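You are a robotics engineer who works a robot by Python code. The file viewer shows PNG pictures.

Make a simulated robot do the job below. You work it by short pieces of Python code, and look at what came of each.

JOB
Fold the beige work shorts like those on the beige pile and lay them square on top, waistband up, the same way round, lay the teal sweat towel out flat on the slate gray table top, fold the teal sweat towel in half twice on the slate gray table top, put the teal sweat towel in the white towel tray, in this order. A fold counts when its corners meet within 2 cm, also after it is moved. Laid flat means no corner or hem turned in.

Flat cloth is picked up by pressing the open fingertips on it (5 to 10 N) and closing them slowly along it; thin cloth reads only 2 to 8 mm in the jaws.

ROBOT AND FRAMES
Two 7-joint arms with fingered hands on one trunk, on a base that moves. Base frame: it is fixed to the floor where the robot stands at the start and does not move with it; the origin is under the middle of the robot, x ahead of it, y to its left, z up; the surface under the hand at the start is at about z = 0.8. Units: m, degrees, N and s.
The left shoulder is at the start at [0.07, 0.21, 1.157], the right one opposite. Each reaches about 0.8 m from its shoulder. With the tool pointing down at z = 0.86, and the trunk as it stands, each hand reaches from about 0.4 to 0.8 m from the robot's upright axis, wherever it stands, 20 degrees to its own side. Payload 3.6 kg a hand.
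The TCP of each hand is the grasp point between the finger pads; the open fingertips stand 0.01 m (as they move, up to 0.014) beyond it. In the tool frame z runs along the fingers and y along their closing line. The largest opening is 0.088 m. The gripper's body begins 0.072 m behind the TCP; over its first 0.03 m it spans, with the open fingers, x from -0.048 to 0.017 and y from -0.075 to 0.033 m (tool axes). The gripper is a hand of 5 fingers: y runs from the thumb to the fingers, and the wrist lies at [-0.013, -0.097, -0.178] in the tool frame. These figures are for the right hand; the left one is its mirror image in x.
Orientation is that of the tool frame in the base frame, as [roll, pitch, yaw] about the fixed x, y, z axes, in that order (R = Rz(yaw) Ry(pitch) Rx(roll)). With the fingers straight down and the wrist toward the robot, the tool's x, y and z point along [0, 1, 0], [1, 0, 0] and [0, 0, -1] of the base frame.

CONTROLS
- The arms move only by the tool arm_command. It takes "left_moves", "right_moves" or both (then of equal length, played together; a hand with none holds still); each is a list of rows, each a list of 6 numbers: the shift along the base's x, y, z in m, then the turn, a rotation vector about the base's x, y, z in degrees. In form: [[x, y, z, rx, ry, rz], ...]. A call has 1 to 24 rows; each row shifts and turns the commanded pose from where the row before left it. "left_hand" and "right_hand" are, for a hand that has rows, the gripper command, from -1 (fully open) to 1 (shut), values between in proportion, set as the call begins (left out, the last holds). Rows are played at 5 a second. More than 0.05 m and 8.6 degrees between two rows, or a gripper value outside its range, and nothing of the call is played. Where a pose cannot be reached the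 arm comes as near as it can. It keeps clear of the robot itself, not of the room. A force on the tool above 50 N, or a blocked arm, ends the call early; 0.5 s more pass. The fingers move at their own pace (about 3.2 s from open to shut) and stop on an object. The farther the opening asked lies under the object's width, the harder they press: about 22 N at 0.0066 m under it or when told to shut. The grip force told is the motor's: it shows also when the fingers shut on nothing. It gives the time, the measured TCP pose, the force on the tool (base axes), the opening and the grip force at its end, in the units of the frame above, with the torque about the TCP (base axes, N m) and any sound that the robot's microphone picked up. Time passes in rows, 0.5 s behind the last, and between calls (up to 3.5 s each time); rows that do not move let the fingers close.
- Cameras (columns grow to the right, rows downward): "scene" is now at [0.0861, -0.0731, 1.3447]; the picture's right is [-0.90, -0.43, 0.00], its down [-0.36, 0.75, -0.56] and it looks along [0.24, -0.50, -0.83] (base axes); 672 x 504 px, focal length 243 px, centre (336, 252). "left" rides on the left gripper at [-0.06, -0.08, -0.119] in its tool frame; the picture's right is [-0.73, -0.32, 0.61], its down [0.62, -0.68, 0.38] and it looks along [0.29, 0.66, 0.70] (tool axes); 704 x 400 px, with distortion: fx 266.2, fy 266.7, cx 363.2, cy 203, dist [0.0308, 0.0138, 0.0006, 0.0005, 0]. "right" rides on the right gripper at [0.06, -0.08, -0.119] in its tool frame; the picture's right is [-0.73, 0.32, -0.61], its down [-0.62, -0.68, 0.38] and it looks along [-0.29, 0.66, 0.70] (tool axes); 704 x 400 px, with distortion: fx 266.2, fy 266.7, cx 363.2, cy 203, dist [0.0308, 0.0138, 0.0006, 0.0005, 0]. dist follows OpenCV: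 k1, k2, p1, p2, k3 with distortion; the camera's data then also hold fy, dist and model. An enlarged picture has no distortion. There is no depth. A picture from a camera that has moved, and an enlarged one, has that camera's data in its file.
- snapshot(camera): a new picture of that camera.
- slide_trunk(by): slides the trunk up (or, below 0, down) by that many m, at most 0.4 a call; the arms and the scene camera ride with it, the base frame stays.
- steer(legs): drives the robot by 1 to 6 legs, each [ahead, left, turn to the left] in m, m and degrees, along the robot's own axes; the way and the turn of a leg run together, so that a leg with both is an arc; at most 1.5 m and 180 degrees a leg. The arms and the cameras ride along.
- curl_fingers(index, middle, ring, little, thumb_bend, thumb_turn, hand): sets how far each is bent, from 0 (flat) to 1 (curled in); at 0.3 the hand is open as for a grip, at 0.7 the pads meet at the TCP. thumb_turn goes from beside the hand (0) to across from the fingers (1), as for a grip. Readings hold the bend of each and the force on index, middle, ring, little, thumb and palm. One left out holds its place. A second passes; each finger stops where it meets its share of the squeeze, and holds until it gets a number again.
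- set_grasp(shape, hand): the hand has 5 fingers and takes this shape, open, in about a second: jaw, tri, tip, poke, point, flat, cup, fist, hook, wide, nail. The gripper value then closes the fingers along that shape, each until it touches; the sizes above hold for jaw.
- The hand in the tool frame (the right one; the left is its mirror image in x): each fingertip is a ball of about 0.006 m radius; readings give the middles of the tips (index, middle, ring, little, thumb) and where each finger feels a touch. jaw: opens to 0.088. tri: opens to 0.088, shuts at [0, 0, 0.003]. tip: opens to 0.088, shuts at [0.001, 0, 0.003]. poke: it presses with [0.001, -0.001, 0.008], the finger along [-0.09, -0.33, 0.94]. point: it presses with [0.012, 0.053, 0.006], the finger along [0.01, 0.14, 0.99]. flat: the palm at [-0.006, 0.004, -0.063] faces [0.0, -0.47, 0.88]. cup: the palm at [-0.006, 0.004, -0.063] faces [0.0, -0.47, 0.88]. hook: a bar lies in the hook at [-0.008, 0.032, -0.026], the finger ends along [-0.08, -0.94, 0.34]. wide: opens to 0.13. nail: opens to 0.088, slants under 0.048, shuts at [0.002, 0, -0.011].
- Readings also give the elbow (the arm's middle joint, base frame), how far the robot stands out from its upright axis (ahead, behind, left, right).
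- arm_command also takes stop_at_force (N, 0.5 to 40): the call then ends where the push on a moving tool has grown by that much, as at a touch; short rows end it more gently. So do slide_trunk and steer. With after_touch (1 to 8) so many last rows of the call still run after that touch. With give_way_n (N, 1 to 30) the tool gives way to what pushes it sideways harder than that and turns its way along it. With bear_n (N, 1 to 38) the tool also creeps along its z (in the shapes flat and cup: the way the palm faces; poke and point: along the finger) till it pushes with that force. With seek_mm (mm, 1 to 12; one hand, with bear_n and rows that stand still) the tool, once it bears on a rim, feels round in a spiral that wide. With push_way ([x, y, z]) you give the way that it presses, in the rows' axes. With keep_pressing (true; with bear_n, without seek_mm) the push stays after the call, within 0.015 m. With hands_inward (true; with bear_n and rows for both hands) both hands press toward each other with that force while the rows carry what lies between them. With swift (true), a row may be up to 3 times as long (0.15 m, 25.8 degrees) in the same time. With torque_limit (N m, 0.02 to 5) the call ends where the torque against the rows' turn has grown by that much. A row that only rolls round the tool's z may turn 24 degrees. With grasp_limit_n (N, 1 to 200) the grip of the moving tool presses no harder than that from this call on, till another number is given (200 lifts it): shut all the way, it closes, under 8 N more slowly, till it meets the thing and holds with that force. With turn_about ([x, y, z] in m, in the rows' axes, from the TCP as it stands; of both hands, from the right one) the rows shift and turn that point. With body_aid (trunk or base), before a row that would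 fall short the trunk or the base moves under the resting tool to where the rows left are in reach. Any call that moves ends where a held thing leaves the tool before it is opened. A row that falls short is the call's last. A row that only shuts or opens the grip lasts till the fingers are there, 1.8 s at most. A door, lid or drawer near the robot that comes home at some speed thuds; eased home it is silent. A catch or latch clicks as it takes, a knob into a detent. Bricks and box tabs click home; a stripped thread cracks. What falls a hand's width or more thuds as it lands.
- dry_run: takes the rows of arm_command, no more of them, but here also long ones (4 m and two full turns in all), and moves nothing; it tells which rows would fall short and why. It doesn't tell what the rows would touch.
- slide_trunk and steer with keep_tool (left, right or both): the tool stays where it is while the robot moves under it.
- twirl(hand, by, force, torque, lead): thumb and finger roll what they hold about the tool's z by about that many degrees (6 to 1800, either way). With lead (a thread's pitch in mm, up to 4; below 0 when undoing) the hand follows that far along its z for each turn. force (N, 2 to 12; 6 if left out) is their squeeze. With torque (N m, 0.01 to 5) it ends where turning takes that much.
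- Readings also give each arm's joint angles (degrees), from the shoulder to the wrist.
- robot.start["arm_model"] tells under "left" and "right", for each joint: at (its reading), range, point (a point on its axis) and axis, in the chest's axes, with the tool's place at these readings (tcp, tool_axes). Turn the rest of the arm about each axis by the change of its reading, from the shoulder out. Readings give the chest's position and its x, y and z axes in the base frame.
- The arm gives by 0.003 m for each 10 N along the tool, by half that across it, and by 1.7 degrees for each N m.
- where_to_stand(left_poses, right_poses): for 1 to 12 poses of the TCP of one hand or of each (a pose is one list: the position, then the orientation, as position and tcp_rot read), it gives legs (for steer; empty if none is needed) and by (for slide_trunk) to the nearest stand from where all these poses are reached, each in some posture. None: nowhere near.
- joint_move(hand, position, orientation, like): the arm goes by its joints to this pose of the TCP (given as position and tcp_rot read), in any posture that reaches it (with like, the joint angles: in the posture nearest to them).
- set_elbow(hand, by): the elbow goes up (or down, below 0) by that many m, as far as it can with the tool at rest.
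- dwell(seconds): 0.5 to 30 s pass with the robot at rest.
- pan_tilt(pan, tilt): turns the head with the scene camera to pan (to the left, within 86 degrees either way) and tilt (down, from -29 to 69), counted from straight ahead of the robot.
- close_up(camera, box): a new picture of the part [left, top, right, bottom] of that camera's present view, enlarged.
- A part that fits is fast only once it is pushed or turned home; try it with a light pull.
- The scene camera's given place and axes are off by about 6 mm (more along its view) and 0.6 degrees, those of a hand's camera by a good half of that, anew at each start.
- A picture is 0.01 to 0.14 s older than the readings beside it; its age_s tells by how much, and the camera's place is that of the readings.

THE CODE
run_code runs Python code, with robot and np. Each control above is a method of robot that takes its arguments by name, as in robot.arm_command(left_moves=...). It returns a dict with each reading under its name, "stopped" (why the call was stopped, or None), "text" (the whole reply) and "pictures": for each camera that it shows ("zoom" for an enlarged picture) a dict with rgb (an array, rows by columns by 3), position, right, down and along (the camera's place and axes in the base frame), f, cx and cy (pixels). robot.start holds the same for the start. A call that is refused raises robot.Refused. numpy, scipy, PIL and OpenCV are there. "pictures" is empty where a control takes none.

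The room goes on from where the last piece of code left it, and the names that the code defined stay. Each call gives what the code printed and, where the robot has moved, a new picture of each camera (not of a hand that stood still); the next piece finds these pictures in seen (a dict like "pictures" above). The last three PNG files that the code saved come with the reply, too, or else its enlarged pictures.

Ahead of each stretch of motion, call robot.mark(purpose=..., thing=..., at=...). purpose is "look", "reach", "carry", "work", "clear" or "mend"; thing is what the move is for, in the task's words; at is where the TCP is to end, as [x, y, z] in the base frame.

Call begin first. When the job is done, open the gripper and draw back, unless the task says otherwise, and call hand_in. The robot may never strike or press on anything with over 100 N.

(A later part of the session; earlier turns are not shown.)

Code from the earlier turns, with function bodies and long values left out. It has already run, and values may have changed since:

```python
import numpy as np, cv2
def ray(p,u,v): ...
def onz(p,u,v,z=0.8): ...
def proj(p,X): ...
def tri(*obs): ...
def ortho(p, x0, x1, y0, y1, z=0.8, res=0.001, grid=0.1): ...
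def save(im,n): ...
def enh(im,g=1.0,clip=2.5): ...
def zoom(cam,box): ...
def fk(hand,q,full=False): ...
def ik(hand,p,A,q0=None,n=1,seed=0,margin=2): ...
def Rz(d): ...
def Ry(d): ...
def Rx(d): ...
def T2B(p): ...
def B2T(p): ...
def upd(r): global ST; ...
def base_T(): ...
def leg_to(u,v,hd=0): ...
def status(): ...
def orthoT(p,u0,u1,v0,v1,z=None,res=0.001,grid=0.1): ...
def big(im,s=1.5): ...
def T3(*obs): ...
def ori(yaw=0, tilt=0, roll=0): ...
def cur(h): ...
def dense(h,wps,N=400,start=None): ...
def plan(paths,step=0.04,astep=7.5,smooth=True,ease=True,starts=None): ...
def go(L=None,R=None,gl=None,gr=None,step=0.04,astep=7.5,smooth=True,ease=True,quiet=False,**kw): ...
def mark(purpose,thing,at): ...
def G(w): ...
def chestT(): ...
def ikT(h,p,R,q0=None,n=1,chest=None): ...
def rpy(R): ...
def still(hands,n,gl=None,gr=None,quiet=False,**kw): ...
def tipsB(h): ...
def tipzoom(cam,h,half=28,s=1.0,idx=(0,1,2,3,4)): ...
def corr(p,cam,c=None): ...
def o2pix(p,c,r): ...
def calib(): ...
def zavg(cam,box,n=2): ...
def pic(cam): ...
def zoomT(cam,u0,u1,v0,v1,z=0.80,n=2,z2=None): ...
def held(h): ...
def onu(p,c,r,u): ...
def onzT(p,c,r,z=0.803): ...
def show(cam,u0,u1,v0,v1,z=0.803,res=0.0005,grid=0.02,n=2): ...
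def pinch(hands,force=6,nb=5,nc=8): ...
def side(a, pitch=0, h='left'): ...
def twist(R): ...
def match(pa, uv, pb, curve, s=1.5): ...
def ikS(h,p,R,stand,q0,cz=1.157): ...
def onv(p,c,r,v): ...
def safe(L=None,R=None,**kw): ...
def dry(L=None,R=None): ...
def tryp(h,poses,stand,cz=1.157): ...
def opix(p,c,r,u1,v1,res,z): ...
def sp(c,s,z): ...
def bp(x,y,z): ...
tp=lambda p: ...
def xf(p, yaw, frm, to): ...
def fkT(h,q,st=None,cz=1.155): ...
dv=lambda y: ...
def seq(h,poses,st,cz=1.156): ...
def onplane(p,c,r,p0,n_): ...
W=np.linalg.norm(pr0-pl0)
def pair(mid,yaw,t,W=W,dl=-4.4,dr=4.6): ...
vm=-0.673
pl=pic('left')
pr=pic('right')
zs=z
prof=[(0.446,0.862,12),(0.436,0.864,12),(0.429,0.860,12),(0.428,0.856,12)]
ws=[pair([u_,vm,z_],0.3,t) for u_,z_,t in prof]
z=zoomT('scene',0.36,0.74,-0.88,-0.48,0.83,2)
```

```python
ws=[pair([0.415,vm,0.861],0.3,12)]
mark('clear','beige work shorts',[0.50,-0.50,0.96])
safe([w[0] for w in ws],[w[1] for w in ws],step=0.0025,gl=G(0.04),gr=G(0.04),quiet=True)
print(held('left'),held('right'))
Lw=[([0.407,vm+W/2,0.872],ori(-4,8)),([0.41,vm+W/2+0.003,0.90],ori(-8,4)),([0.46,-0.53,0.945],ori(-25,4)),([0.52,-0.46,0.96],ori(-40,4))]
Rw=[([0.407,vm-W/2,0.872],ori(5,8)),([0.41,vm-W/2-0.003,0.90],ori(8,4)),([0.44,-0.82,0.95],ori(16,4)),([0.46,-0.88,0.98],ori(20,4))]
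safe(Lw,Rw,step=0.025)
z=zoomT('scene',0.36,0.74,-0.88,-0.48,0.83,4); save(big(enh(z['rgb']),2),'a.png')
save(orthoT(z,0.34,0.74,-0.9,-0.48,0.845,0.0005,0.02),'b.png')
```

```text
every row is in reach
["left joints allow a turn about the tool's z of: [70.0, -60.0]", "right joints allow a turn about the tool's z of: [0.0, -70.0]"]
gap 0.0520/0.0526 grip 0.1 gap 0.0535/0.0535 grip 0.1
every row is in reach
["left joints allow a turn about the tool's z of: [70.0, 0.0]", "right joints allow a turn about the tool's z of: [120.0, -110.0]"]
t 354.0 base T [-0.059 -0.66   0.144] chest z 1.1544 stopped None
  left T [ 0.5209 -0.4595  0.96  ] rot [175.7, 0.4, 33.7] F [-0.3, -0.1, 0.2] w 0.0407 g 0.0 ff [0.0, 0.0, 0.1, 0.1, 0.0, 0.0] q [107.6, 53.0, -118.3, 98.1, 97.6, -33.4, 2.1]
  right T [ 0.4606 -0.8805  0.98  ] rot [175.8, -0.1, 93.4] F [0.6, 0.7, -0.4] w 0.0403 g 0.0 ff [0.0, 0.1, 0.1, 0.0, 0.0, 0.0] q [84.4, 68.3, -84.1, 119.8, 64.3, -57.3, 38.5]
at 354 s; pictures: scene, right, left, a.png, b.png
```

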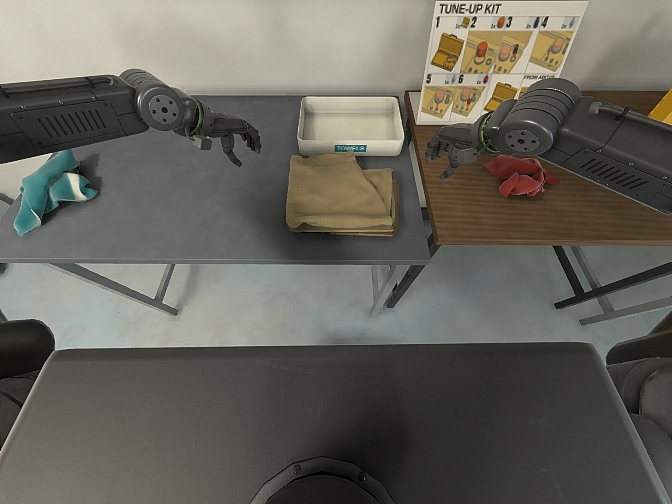

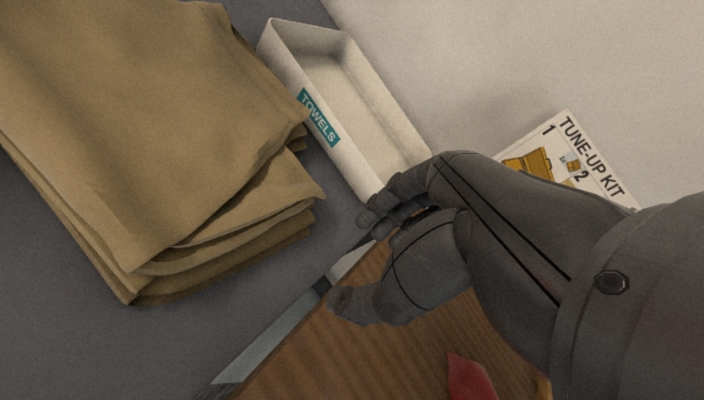

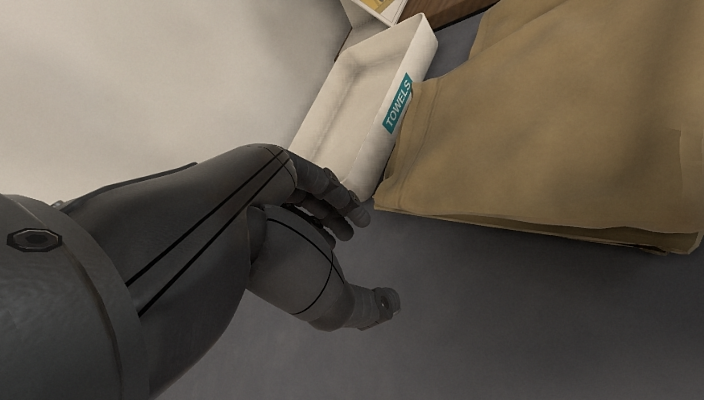

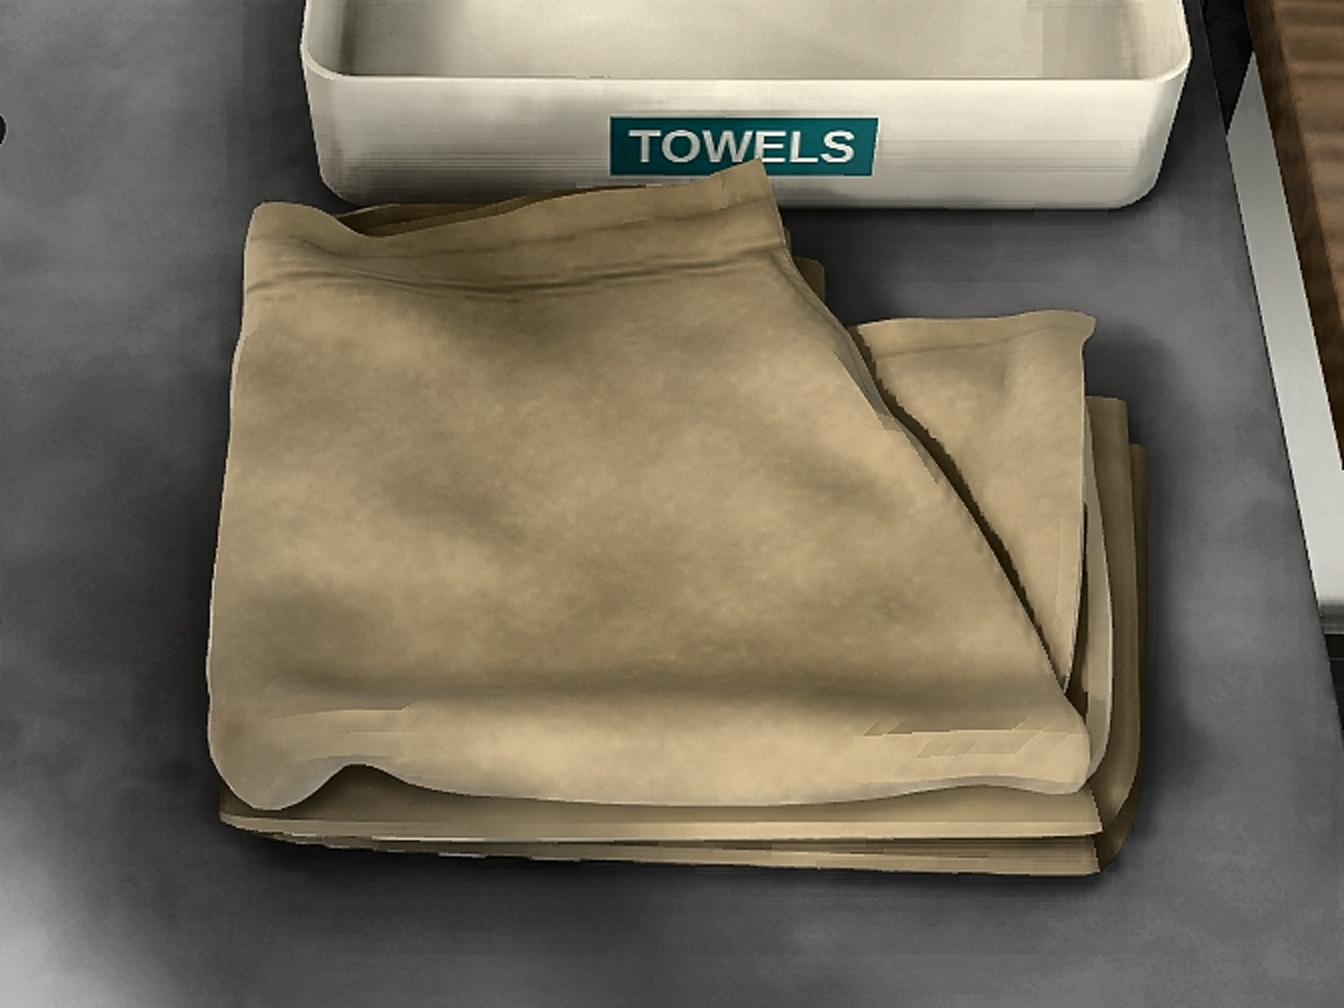

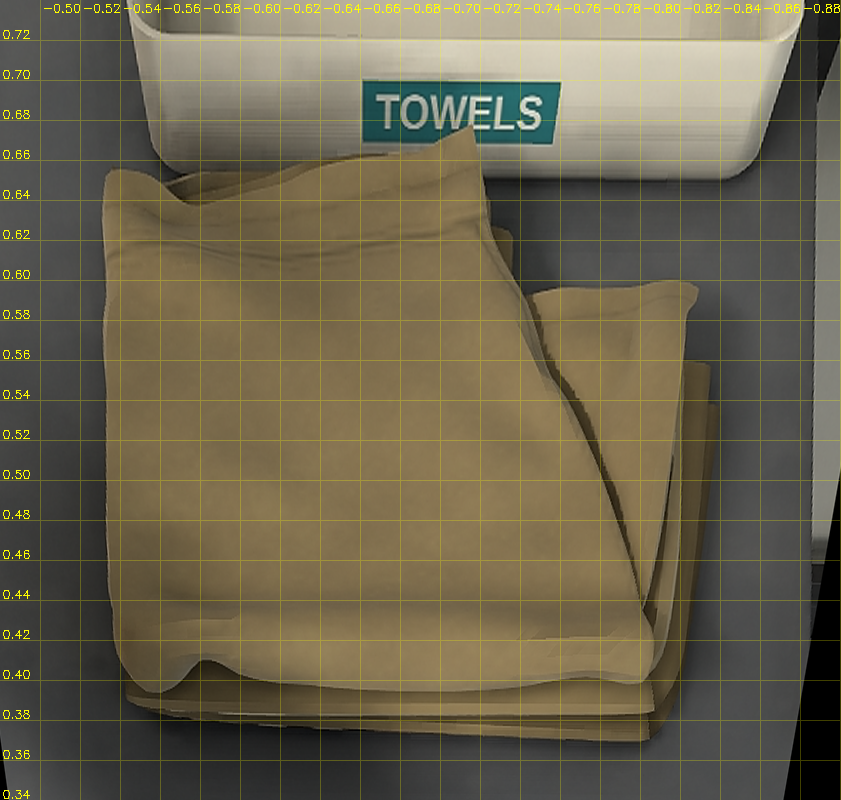

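```python
zs=z
zr=zavg('right',[170,60,370,260],5); save(big(enh(zr['rgb']),2),'a.png')
zl=zavg('left',[360,40,704,270],5); save(big(enh(zl['rgb']),2),'b.png')
zs2=zoomT('scene',0.56,0.70,-0.85,-0.68,0.83,5,0.86); save(big(enh(zs2['rgb']),2),'c.png')
```

```text
at 354 s; pictures: a.png, b.png, c.png
```

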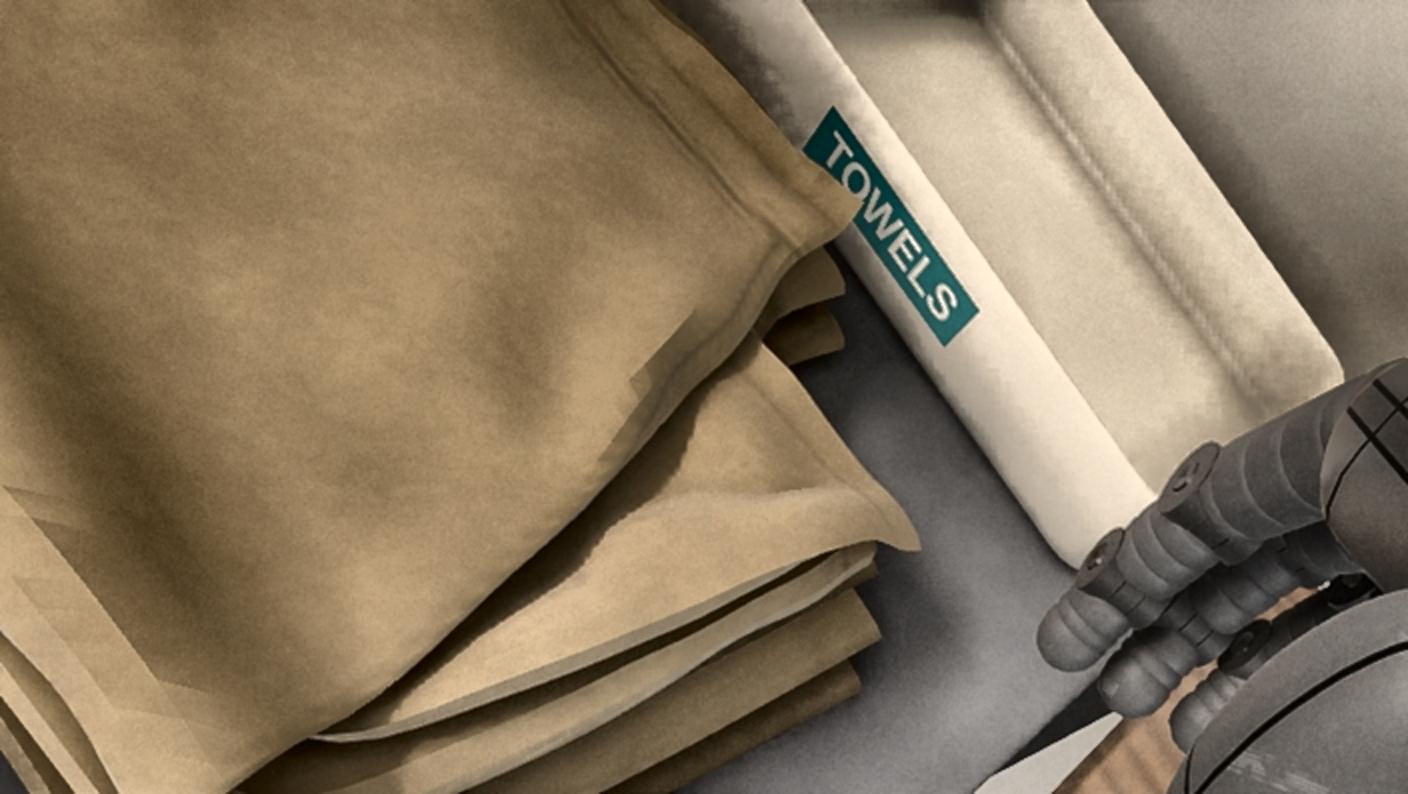

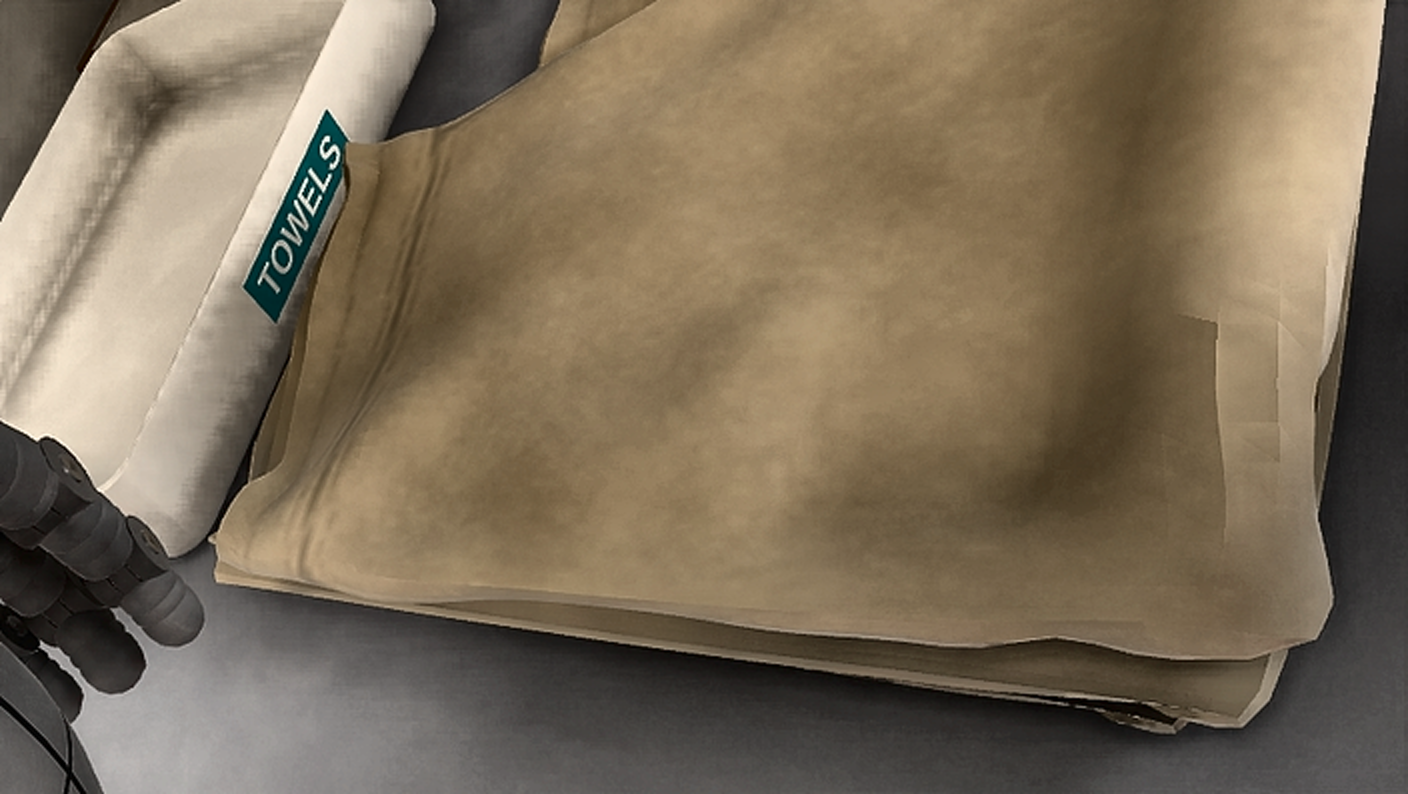

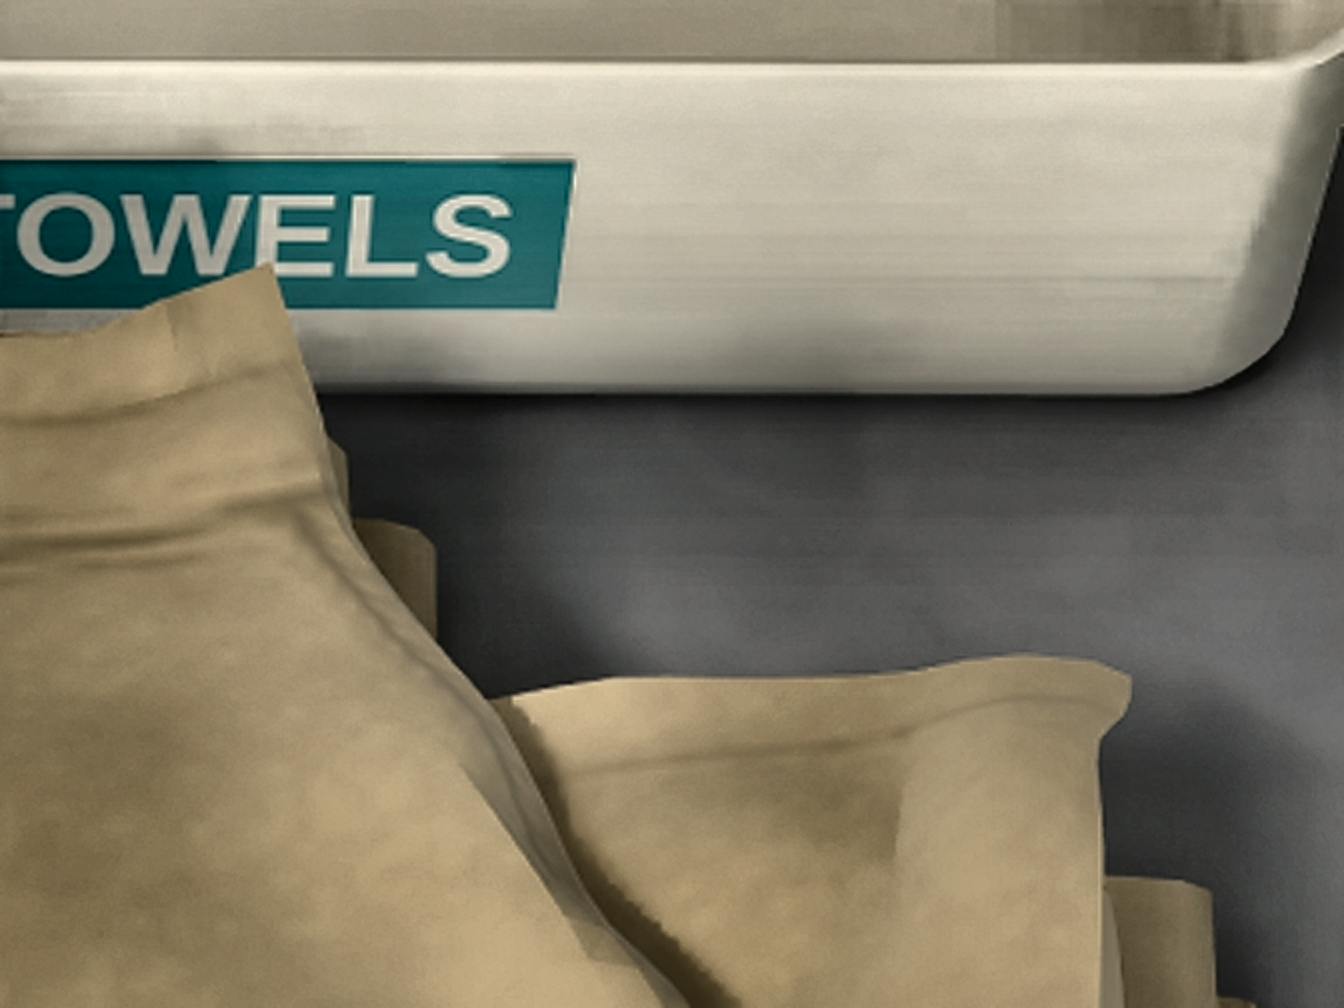

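```python
print('upper waist',T3((zs2,271/2,263/2),(zr,863/2,205/2)),T3((zs2,271/2,263/2),(zl,346/2,143/2)))
print('tab1',T3((zs2,345/2,452/2),(zr,845/2,290/2)),'tab2',T3((zs2,432/2,538/2),(zr,845/2,347/2)))
print('upper hem',T3((zs2,1131/2,682/2),(zr,920/2,548/2)))
for zz in(0.83,0.835,0.84): print('lower hem',onzT(zr,875/2,550/2,zz),'pile hem',onzT(zr,877/2,572/2,zz-0.006))
print('pile 2 hem',T3((zs2,1210/2,890/2),(zr,880/2,635/2)))
print('waist centre',T3((zs,254/2,205/2),(zl,217/2,535/2)))
print('fold left',T3((zs,235/2,790/2),(zl,1322/2,635/2)))
zr2=zavg('right',[270,85,335,150],8); save(big(enh(zr2['rgb']),2),'a.png')
zl2=zavg('left',[385,55,450,125],8); save(big(enh(zl2['rgb']),2),'b.png')
```

```text
upper waist (array([ 0.6597, -0.7148,  0.8597]), array([0., 0.])) (array([ 0.6604, -0.7148,  0.8588]), array([0.0002, 0.0002]))
tab1 (array([ 0.6634, -0.7278,  0.8249]), array([0.0006, 0.0006])) tab2 (array([ 0.6647, -0.742 ,  0.807 ]), array([0., 0.]))
upper hem (array([ 0.594 , -0.8289,  0.8465]), array([0.0006, 0.0006]))
lower hem [ 0.5936 -0.8199  0.83  ] pile hem [ 0.5939 -0.8259  0.824 ]
lower hem [ 0.5891 -0.8205  0.835 ] pile hem [ 0.5895 -0.8264  0.829 ]
lower hem [ 0.5846 -0.8211  0.84  ] pile hem [ 0.5851 -0.8268  0.834 ]
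pile 2 hem (array([ 0.5816, -0.8438,  0.8204]), array([0.0003, 0.0003]))
waist centre (array([ 0.6374, -0.5364,  0.86  ]), array([0.0008, 0.0008]))
fold left (array([ 0.3971, -0.5475,  0.8496]), array([0.0007, 0.0007]))
at 354 s; pictures: a.png, b.png
```

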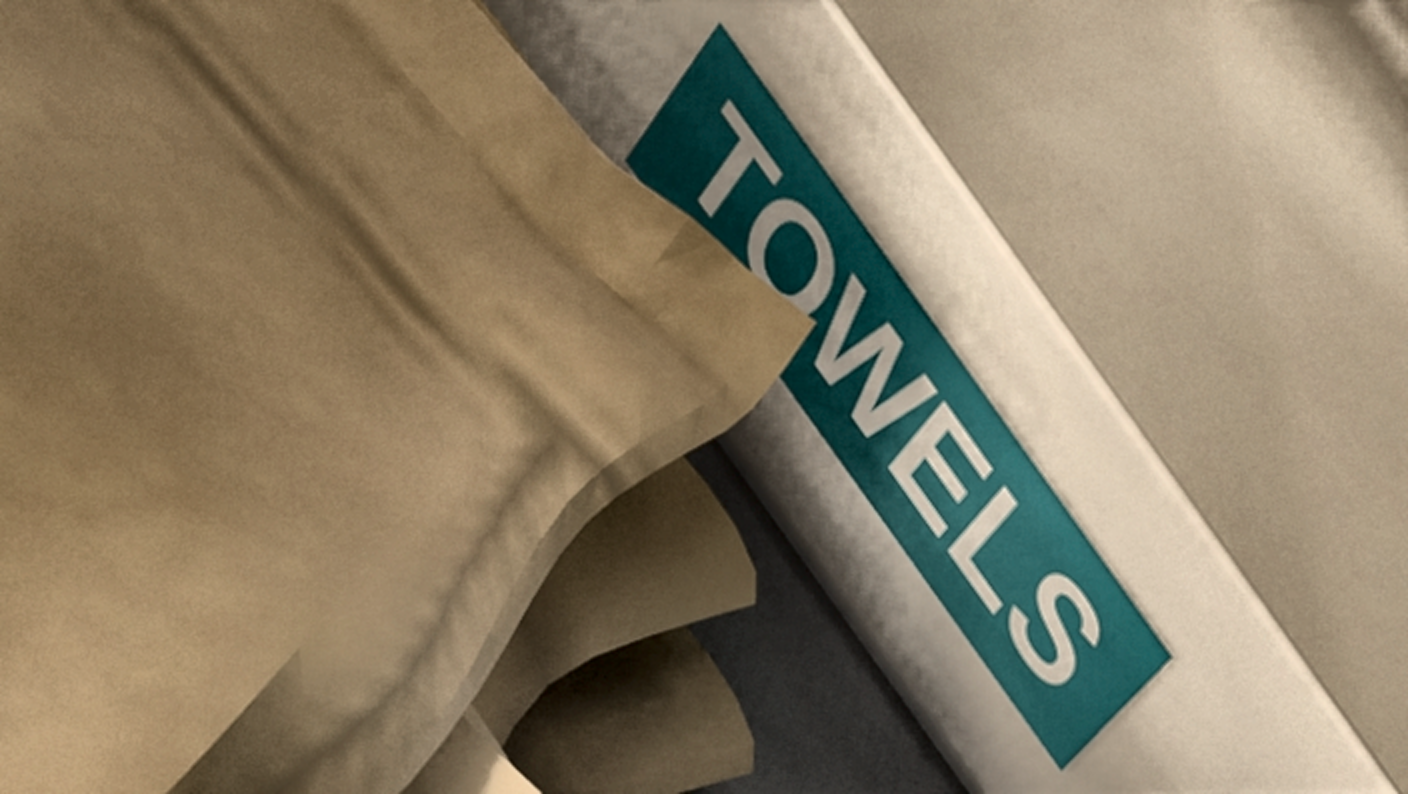

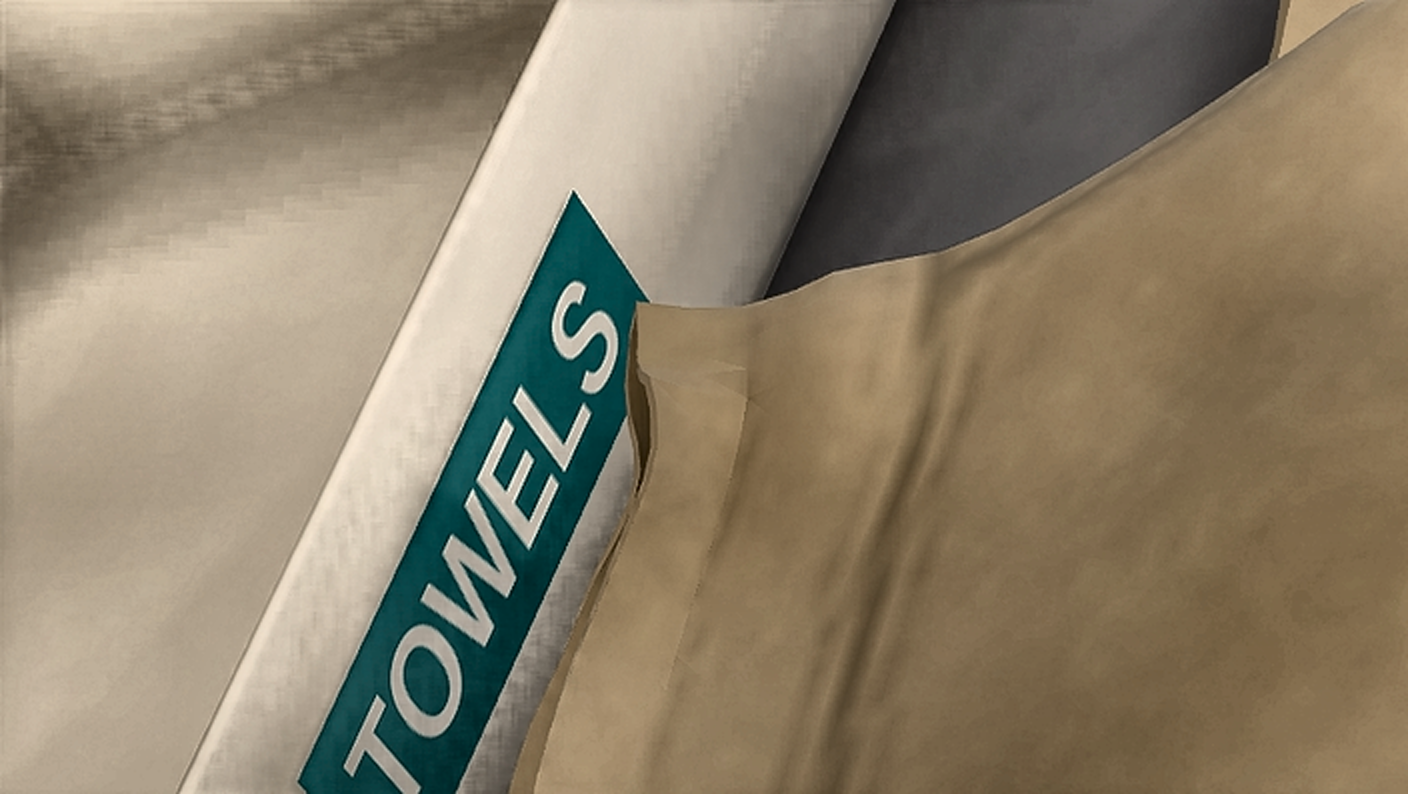

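```python
mark('reach','beige work shorts',[0.618,-0.553,0.90])
safe([([0.59,-0.52,0.935],ori(-42,5)),([0.612,-0.548,0.90],ori(-45,5))],[([0.55,-0.85,0.94],ori(45,15)),([0.635,-0.78,0.895],ori(62,25))],gl=G(0.006),gr=G(0.006))
zr=zoomT('right',0.60,0.70,-0.76,-0.66,0.82,5,0.865); save(big(enh(zr['rgb']),2),'a.png')
```

```text
every row is in reach
["left joints allow a turn about the tool's z of: [40.0, 0.0]", "right joints allow a turn about the tool's z of: [20.0, -10.0]"]
t 356.2 base T [-0.059 -0.66   0.144] chest z 1.1545 stopped None
  left T [ 0.6113 -0.5486  0.9   ] rot [175.1, -0.3, 28.1] F [0.3, -0.1, 0.9] w 0.0063 g 0.1 ff [0.1, 0.0, 0.1, 0.0, 0.0, 0.1] q [90.7, 29.1, -108.4, 66.4, 109.3, -32.5, -16.8]
  right T [ 0.6348 -0.7806  0.8942] rot [154.9, 0.3, 135.4] F [0.4, 0.7, 0.7] w 0.0056 g 0.0 ff [0.0, 0.0, 0.0, 0.0, 0.0, 0.1] q [66.2, 27.5, -64.2, 46.9, 121.8, -49.5, -70.8]
at 356 s; pictures: scene, right, left, a.png
```

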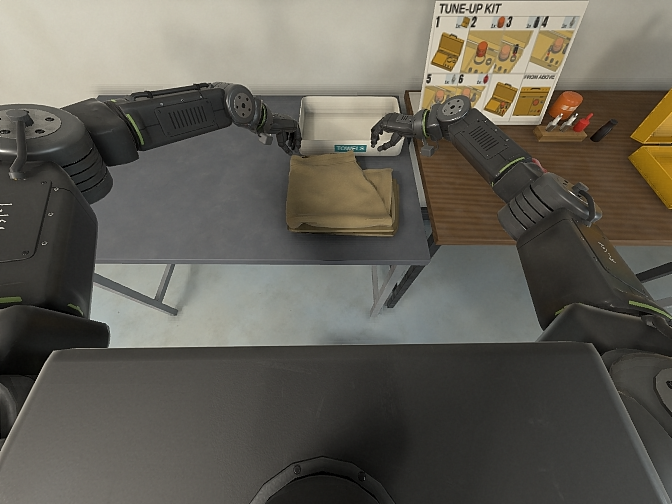

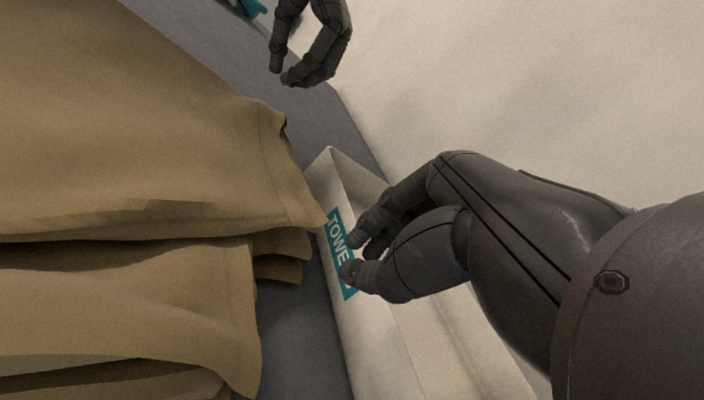

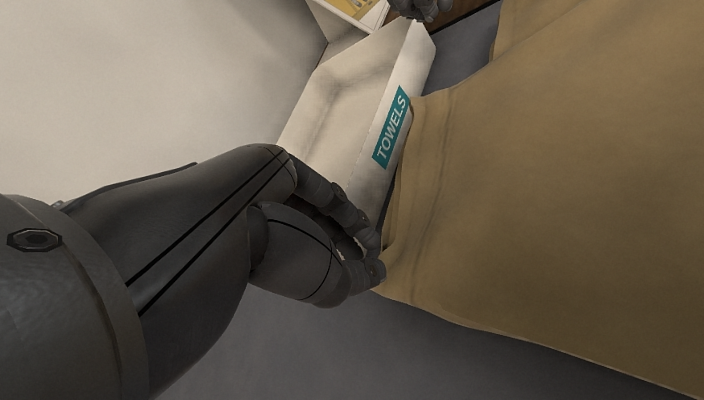

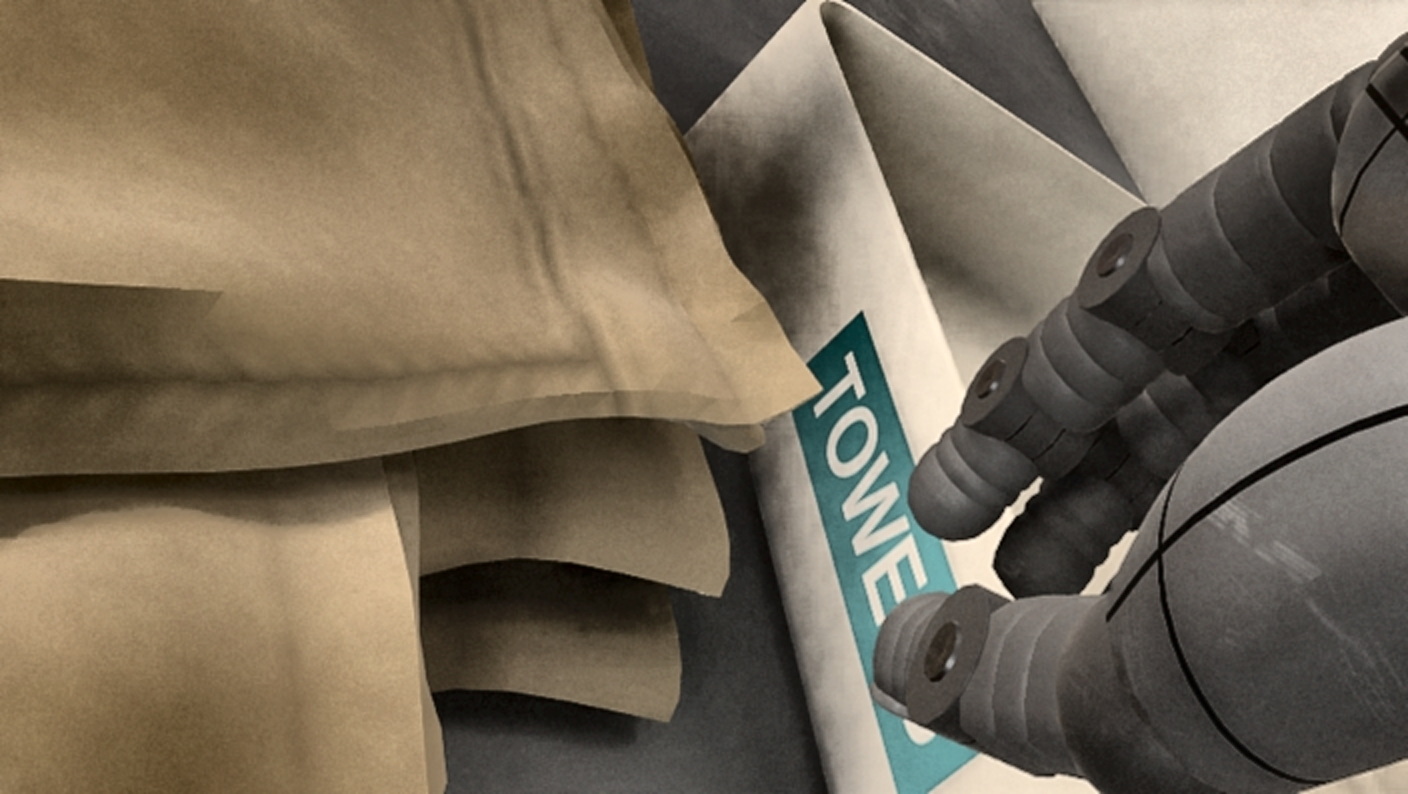

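```python
print('upper',onzT(zr,821/2,388/2,0.859))
for zz in(0.852,0.847,0.842,0.837): print(np.round(onzT(zr,762/2,440/2,zz),4))
print('pile tab',onzT(zr,722/2,596/2,0.825), 'hem upper',onzT(zr,385/2,460/2,0.842),'hem lower',onzT(zr,415/2,455/2,0.836))
print(B2T(zr['position']))
pr=pic('right'); save(big(enh(pr['rgb']),2),'a.png')
zl=zavg('left',[340,150,500,330],4); save(big(enh(zl['rgb']),2),'b.png')
```

```text
upper [ 0.6619 -0.7128  0.859 ]
[ 0.6526 -0.7219  0.852 ]
[ 0.6583 -0.716   0.847 ]
[ 0.664 -0.71   0.842]
[ 0.6696 -0.704   0.837 ]
pile tab [ 0.6639 -0.7307  0.825 ] hem upper [ 0.5952 -0.7379  0.842 ] hem lower [ 0.603  -0.7298  0.836 ]
[ 0.5195 -0.8623  0.9697]
at 356 s; pictures: a.png, b.png
```

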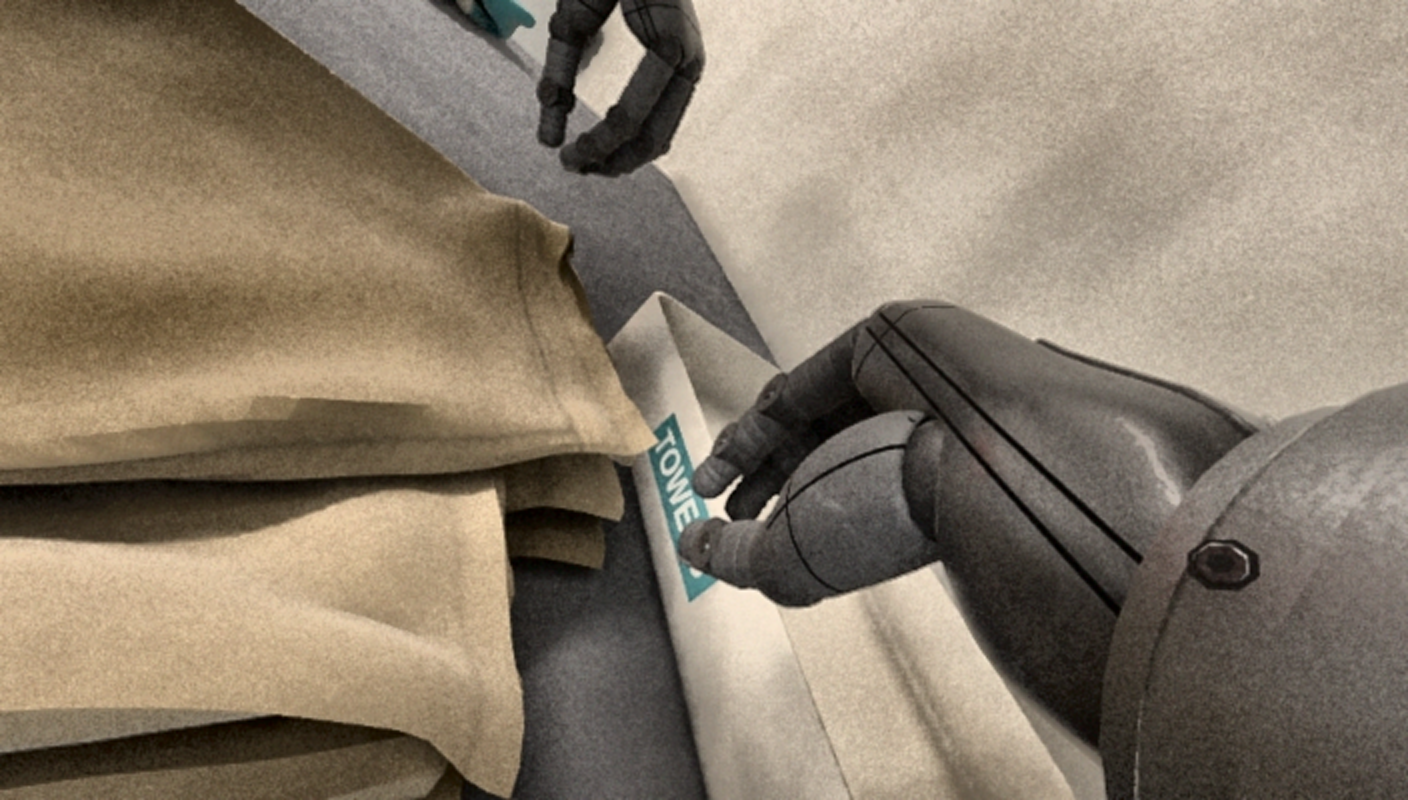

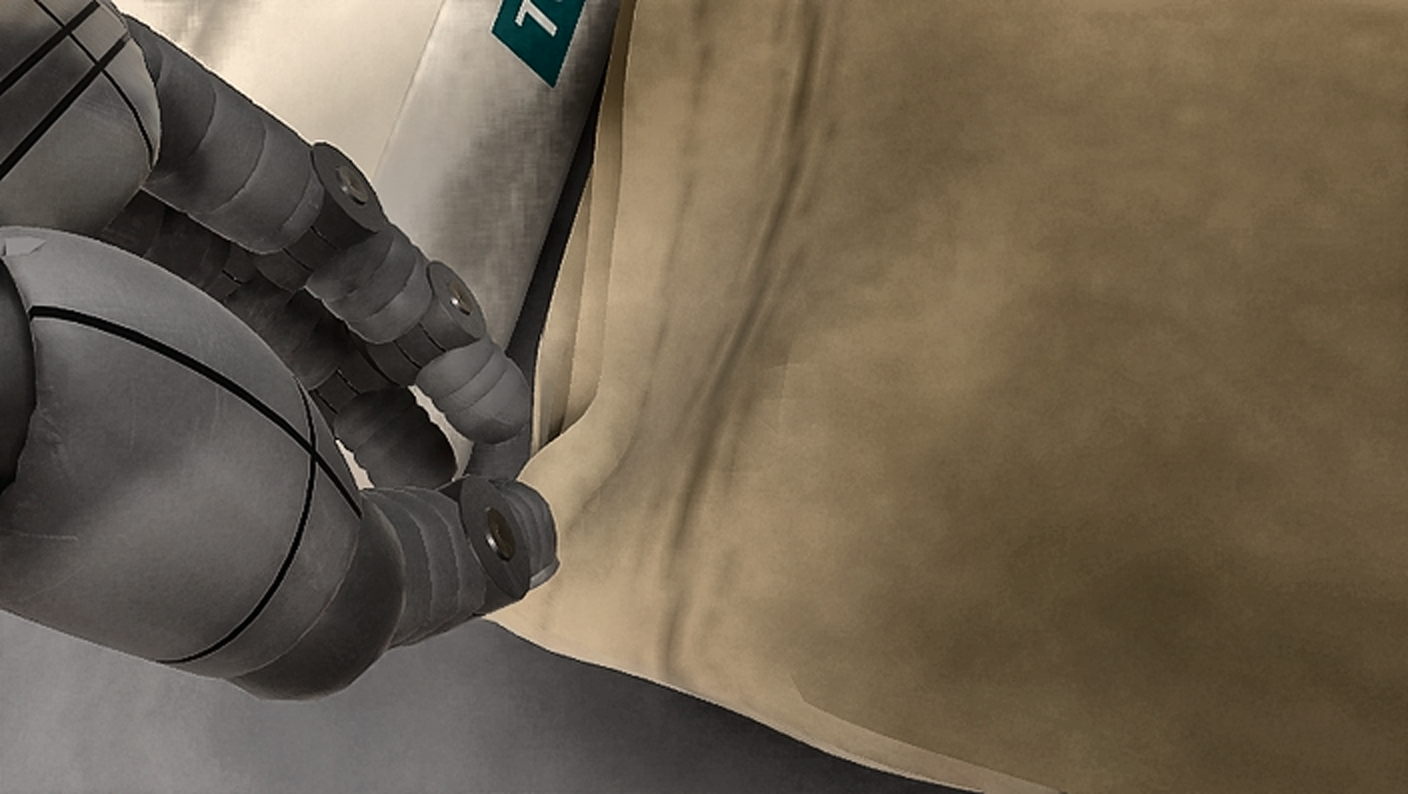

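```python
mark('work','beige work shorts',[0.631,-0.556,0.847])
safe([[0.613,-0.555,0.872],[0.616,-0.556,0.851]],[([0.58,-0.83,0.93],ori(50,18)),([0.50,-0.87,0.97],ori(25,10))],quiet=True)
still('l',4,bear_n=3)
p0=cur('left')[0]
safe([list(p0+[0.016,0.001,0])],None,step=0.004,bear_n=3)
z=zoomT('scene',0.36,0.74,-0.88,-0.48,0.83,3)
save(orthoT(z,0.34,0.74,-0.9,-0.48,0.845,0.0005,0.02),'b.png')
```

```text
every row is in reach
["left joints allow a turn about the tool's z of: [30.0, 0.0]", "right joints allow a turn about the tool's z of: [130.0, -100.0]"]
["left joints allow a turn about the tool's z of: [30.0, 0.0]"]
t 359.3 base T [-0.059 -0.66   0.144] chest z 1.1543 stopped None
  left T [ 0.6164 -0.556   0.8501] rot [175.1, -0.2, 28.1] F [-0.3, -0.2, 2.0] w 0.0052 g 0.0 ff [0.0, 0.1, 0.0, 0.0, 0.1, 0.0] q [83.5, 25.4, -105.9, 59.3, 109.5, -30.3, -21.8]
  right T [ 0.5002 -0.8697  0.9702] rot [170.3, -0.2, 98.0] F [0.9, 0.3, 0.0] w 0.0056 g 0.1 ff [0.0, 0.1, 0.0, 0.1, 0.1, 0.0] q [83.9, 64.6, -87.0, 112.5, 63.2, -46.7, 33.1]
every row is in reach
["left joints allow a turn about the tool's z of: [20.0, 0.0]"]
t 361.1 base T [-0.059 -0.66   0.144] chest z 1.1543 stopped None
  left T [ 0.6329 -0.5548  0.8483] rot [175.1, -0.2, 28.1] F [-0.1, -0.6, 1.5] w 0.0067 g 5.1 ff [0.1, 0.0, 0.0, 0.0, 0.0, 0.0] q [81.1, 22.0, -101.8, 51.0, 112.4, -33.6, -28.5]
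  right T [ 0.5003 -0.8698  0.9701] rot [170.3, -0.2, 98.0] F [0.4, 0.0, 0.1] w 0.0056 g 0.1 ff [0.0, 0.0, 0.0, 0.0, 0.0, 0.0] q [83.9, 64.6, -87.0, 112.5, 63.2, -46.7, 33.1]
at 361 s; pictures: scene, right, left, b.png
```

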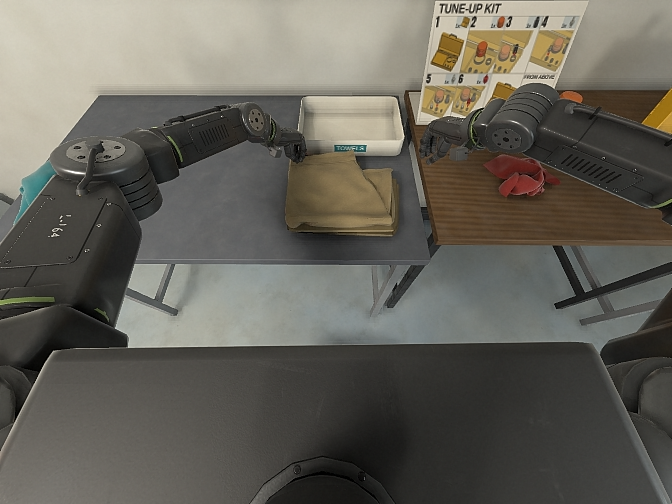

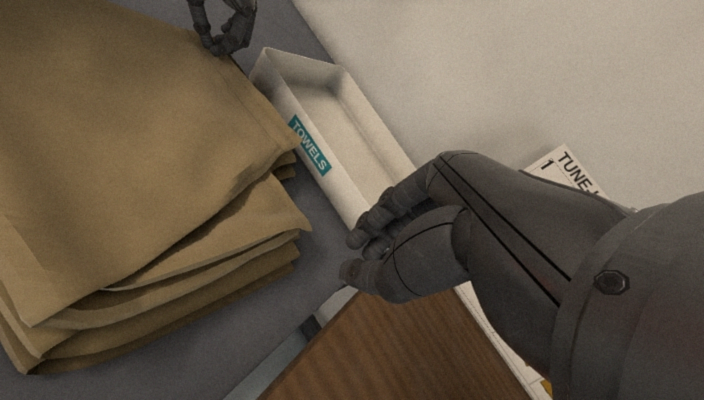

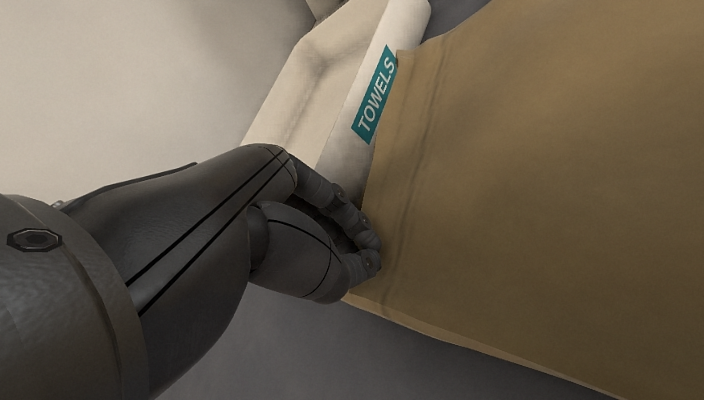

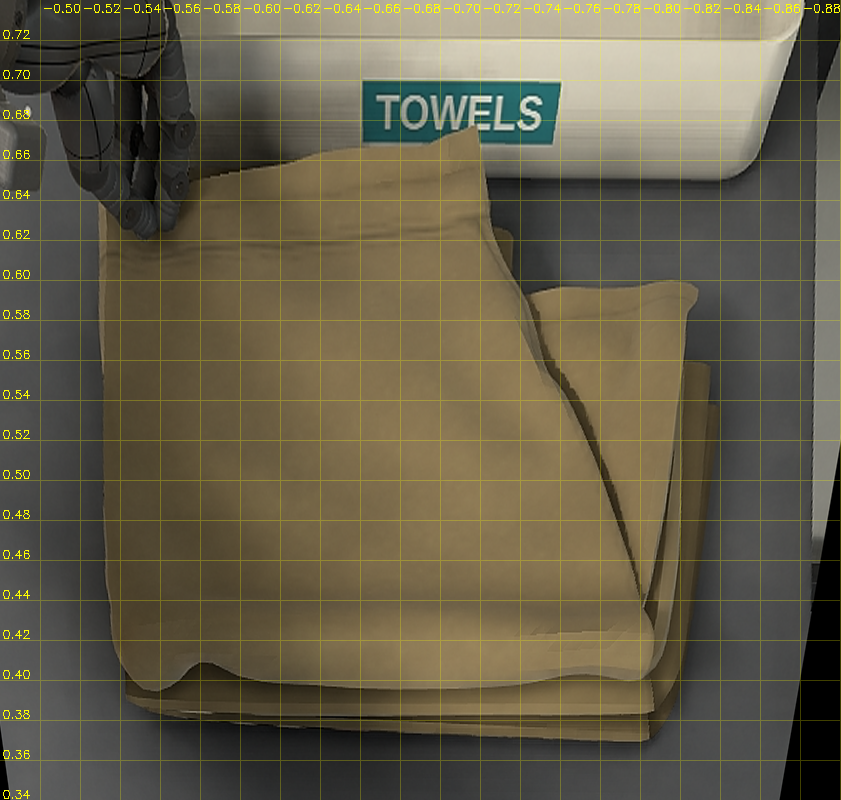

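```python
p0=cur('left')[0]
mark('clear','beige work shorts',[0.46,-0.42,0.98])
safe([list(p0+[0,0,0.012])],None,step=0.004,gl=G(0.014),quiet=True)
safe([list(p0+[-0.005,0.005,0.05]),([0.55,-0.48,0.95],ori(-32,3)),([0.46,-0.42,0.98],ori(-20,0))],None,gl=G(0.04))
z=zoomT('scene',0.36,0.74,-0.88,-0.48,0.83,4); save(big(enh(z['rgb']),2),'a.png')
save(orthoT(z,0.34,0.74,-0.9,-0.48,0.845,0.0005,0.02),'b.png')
```

```text
every row is in reach
["left joints allow a turn about the tool's z of: [20.0, 0.0]"]
every row is in reach
["left joints allow a turn about the tool's z of: [90.0, -110.0]"]
t 364.8 base T [-0.059 -0.66   0.144] chest z 1.1547 stopped None
  left T [ 0.4599 -0.4195  0.9803] rot [179.8, 0.2, 53.1] F [0.4, 0.1, 0.0] w 0.0392 g 0.0 ff [0.1, 0.1, 0.0, 0.0, 0.1, 0.0] q [118.8, 63.6, -123.9, 116.1, 75.3, -46.0, 38.7]
  right T [ 0.5005 -0.8691  0.97  ] rot [170.3, -0.2, 98.0] F [0.6, 0.2, 0.5] w 0.0056 g 0.0 ff [0.0, 0.0, 0.0, 0.1, 0.1, 0.0] q [84.4, 64.5, -87.7, 112.3, 63.3, -46.4, 33.2]
at 365 s; pictures: scene, left, a.png, b.png
```

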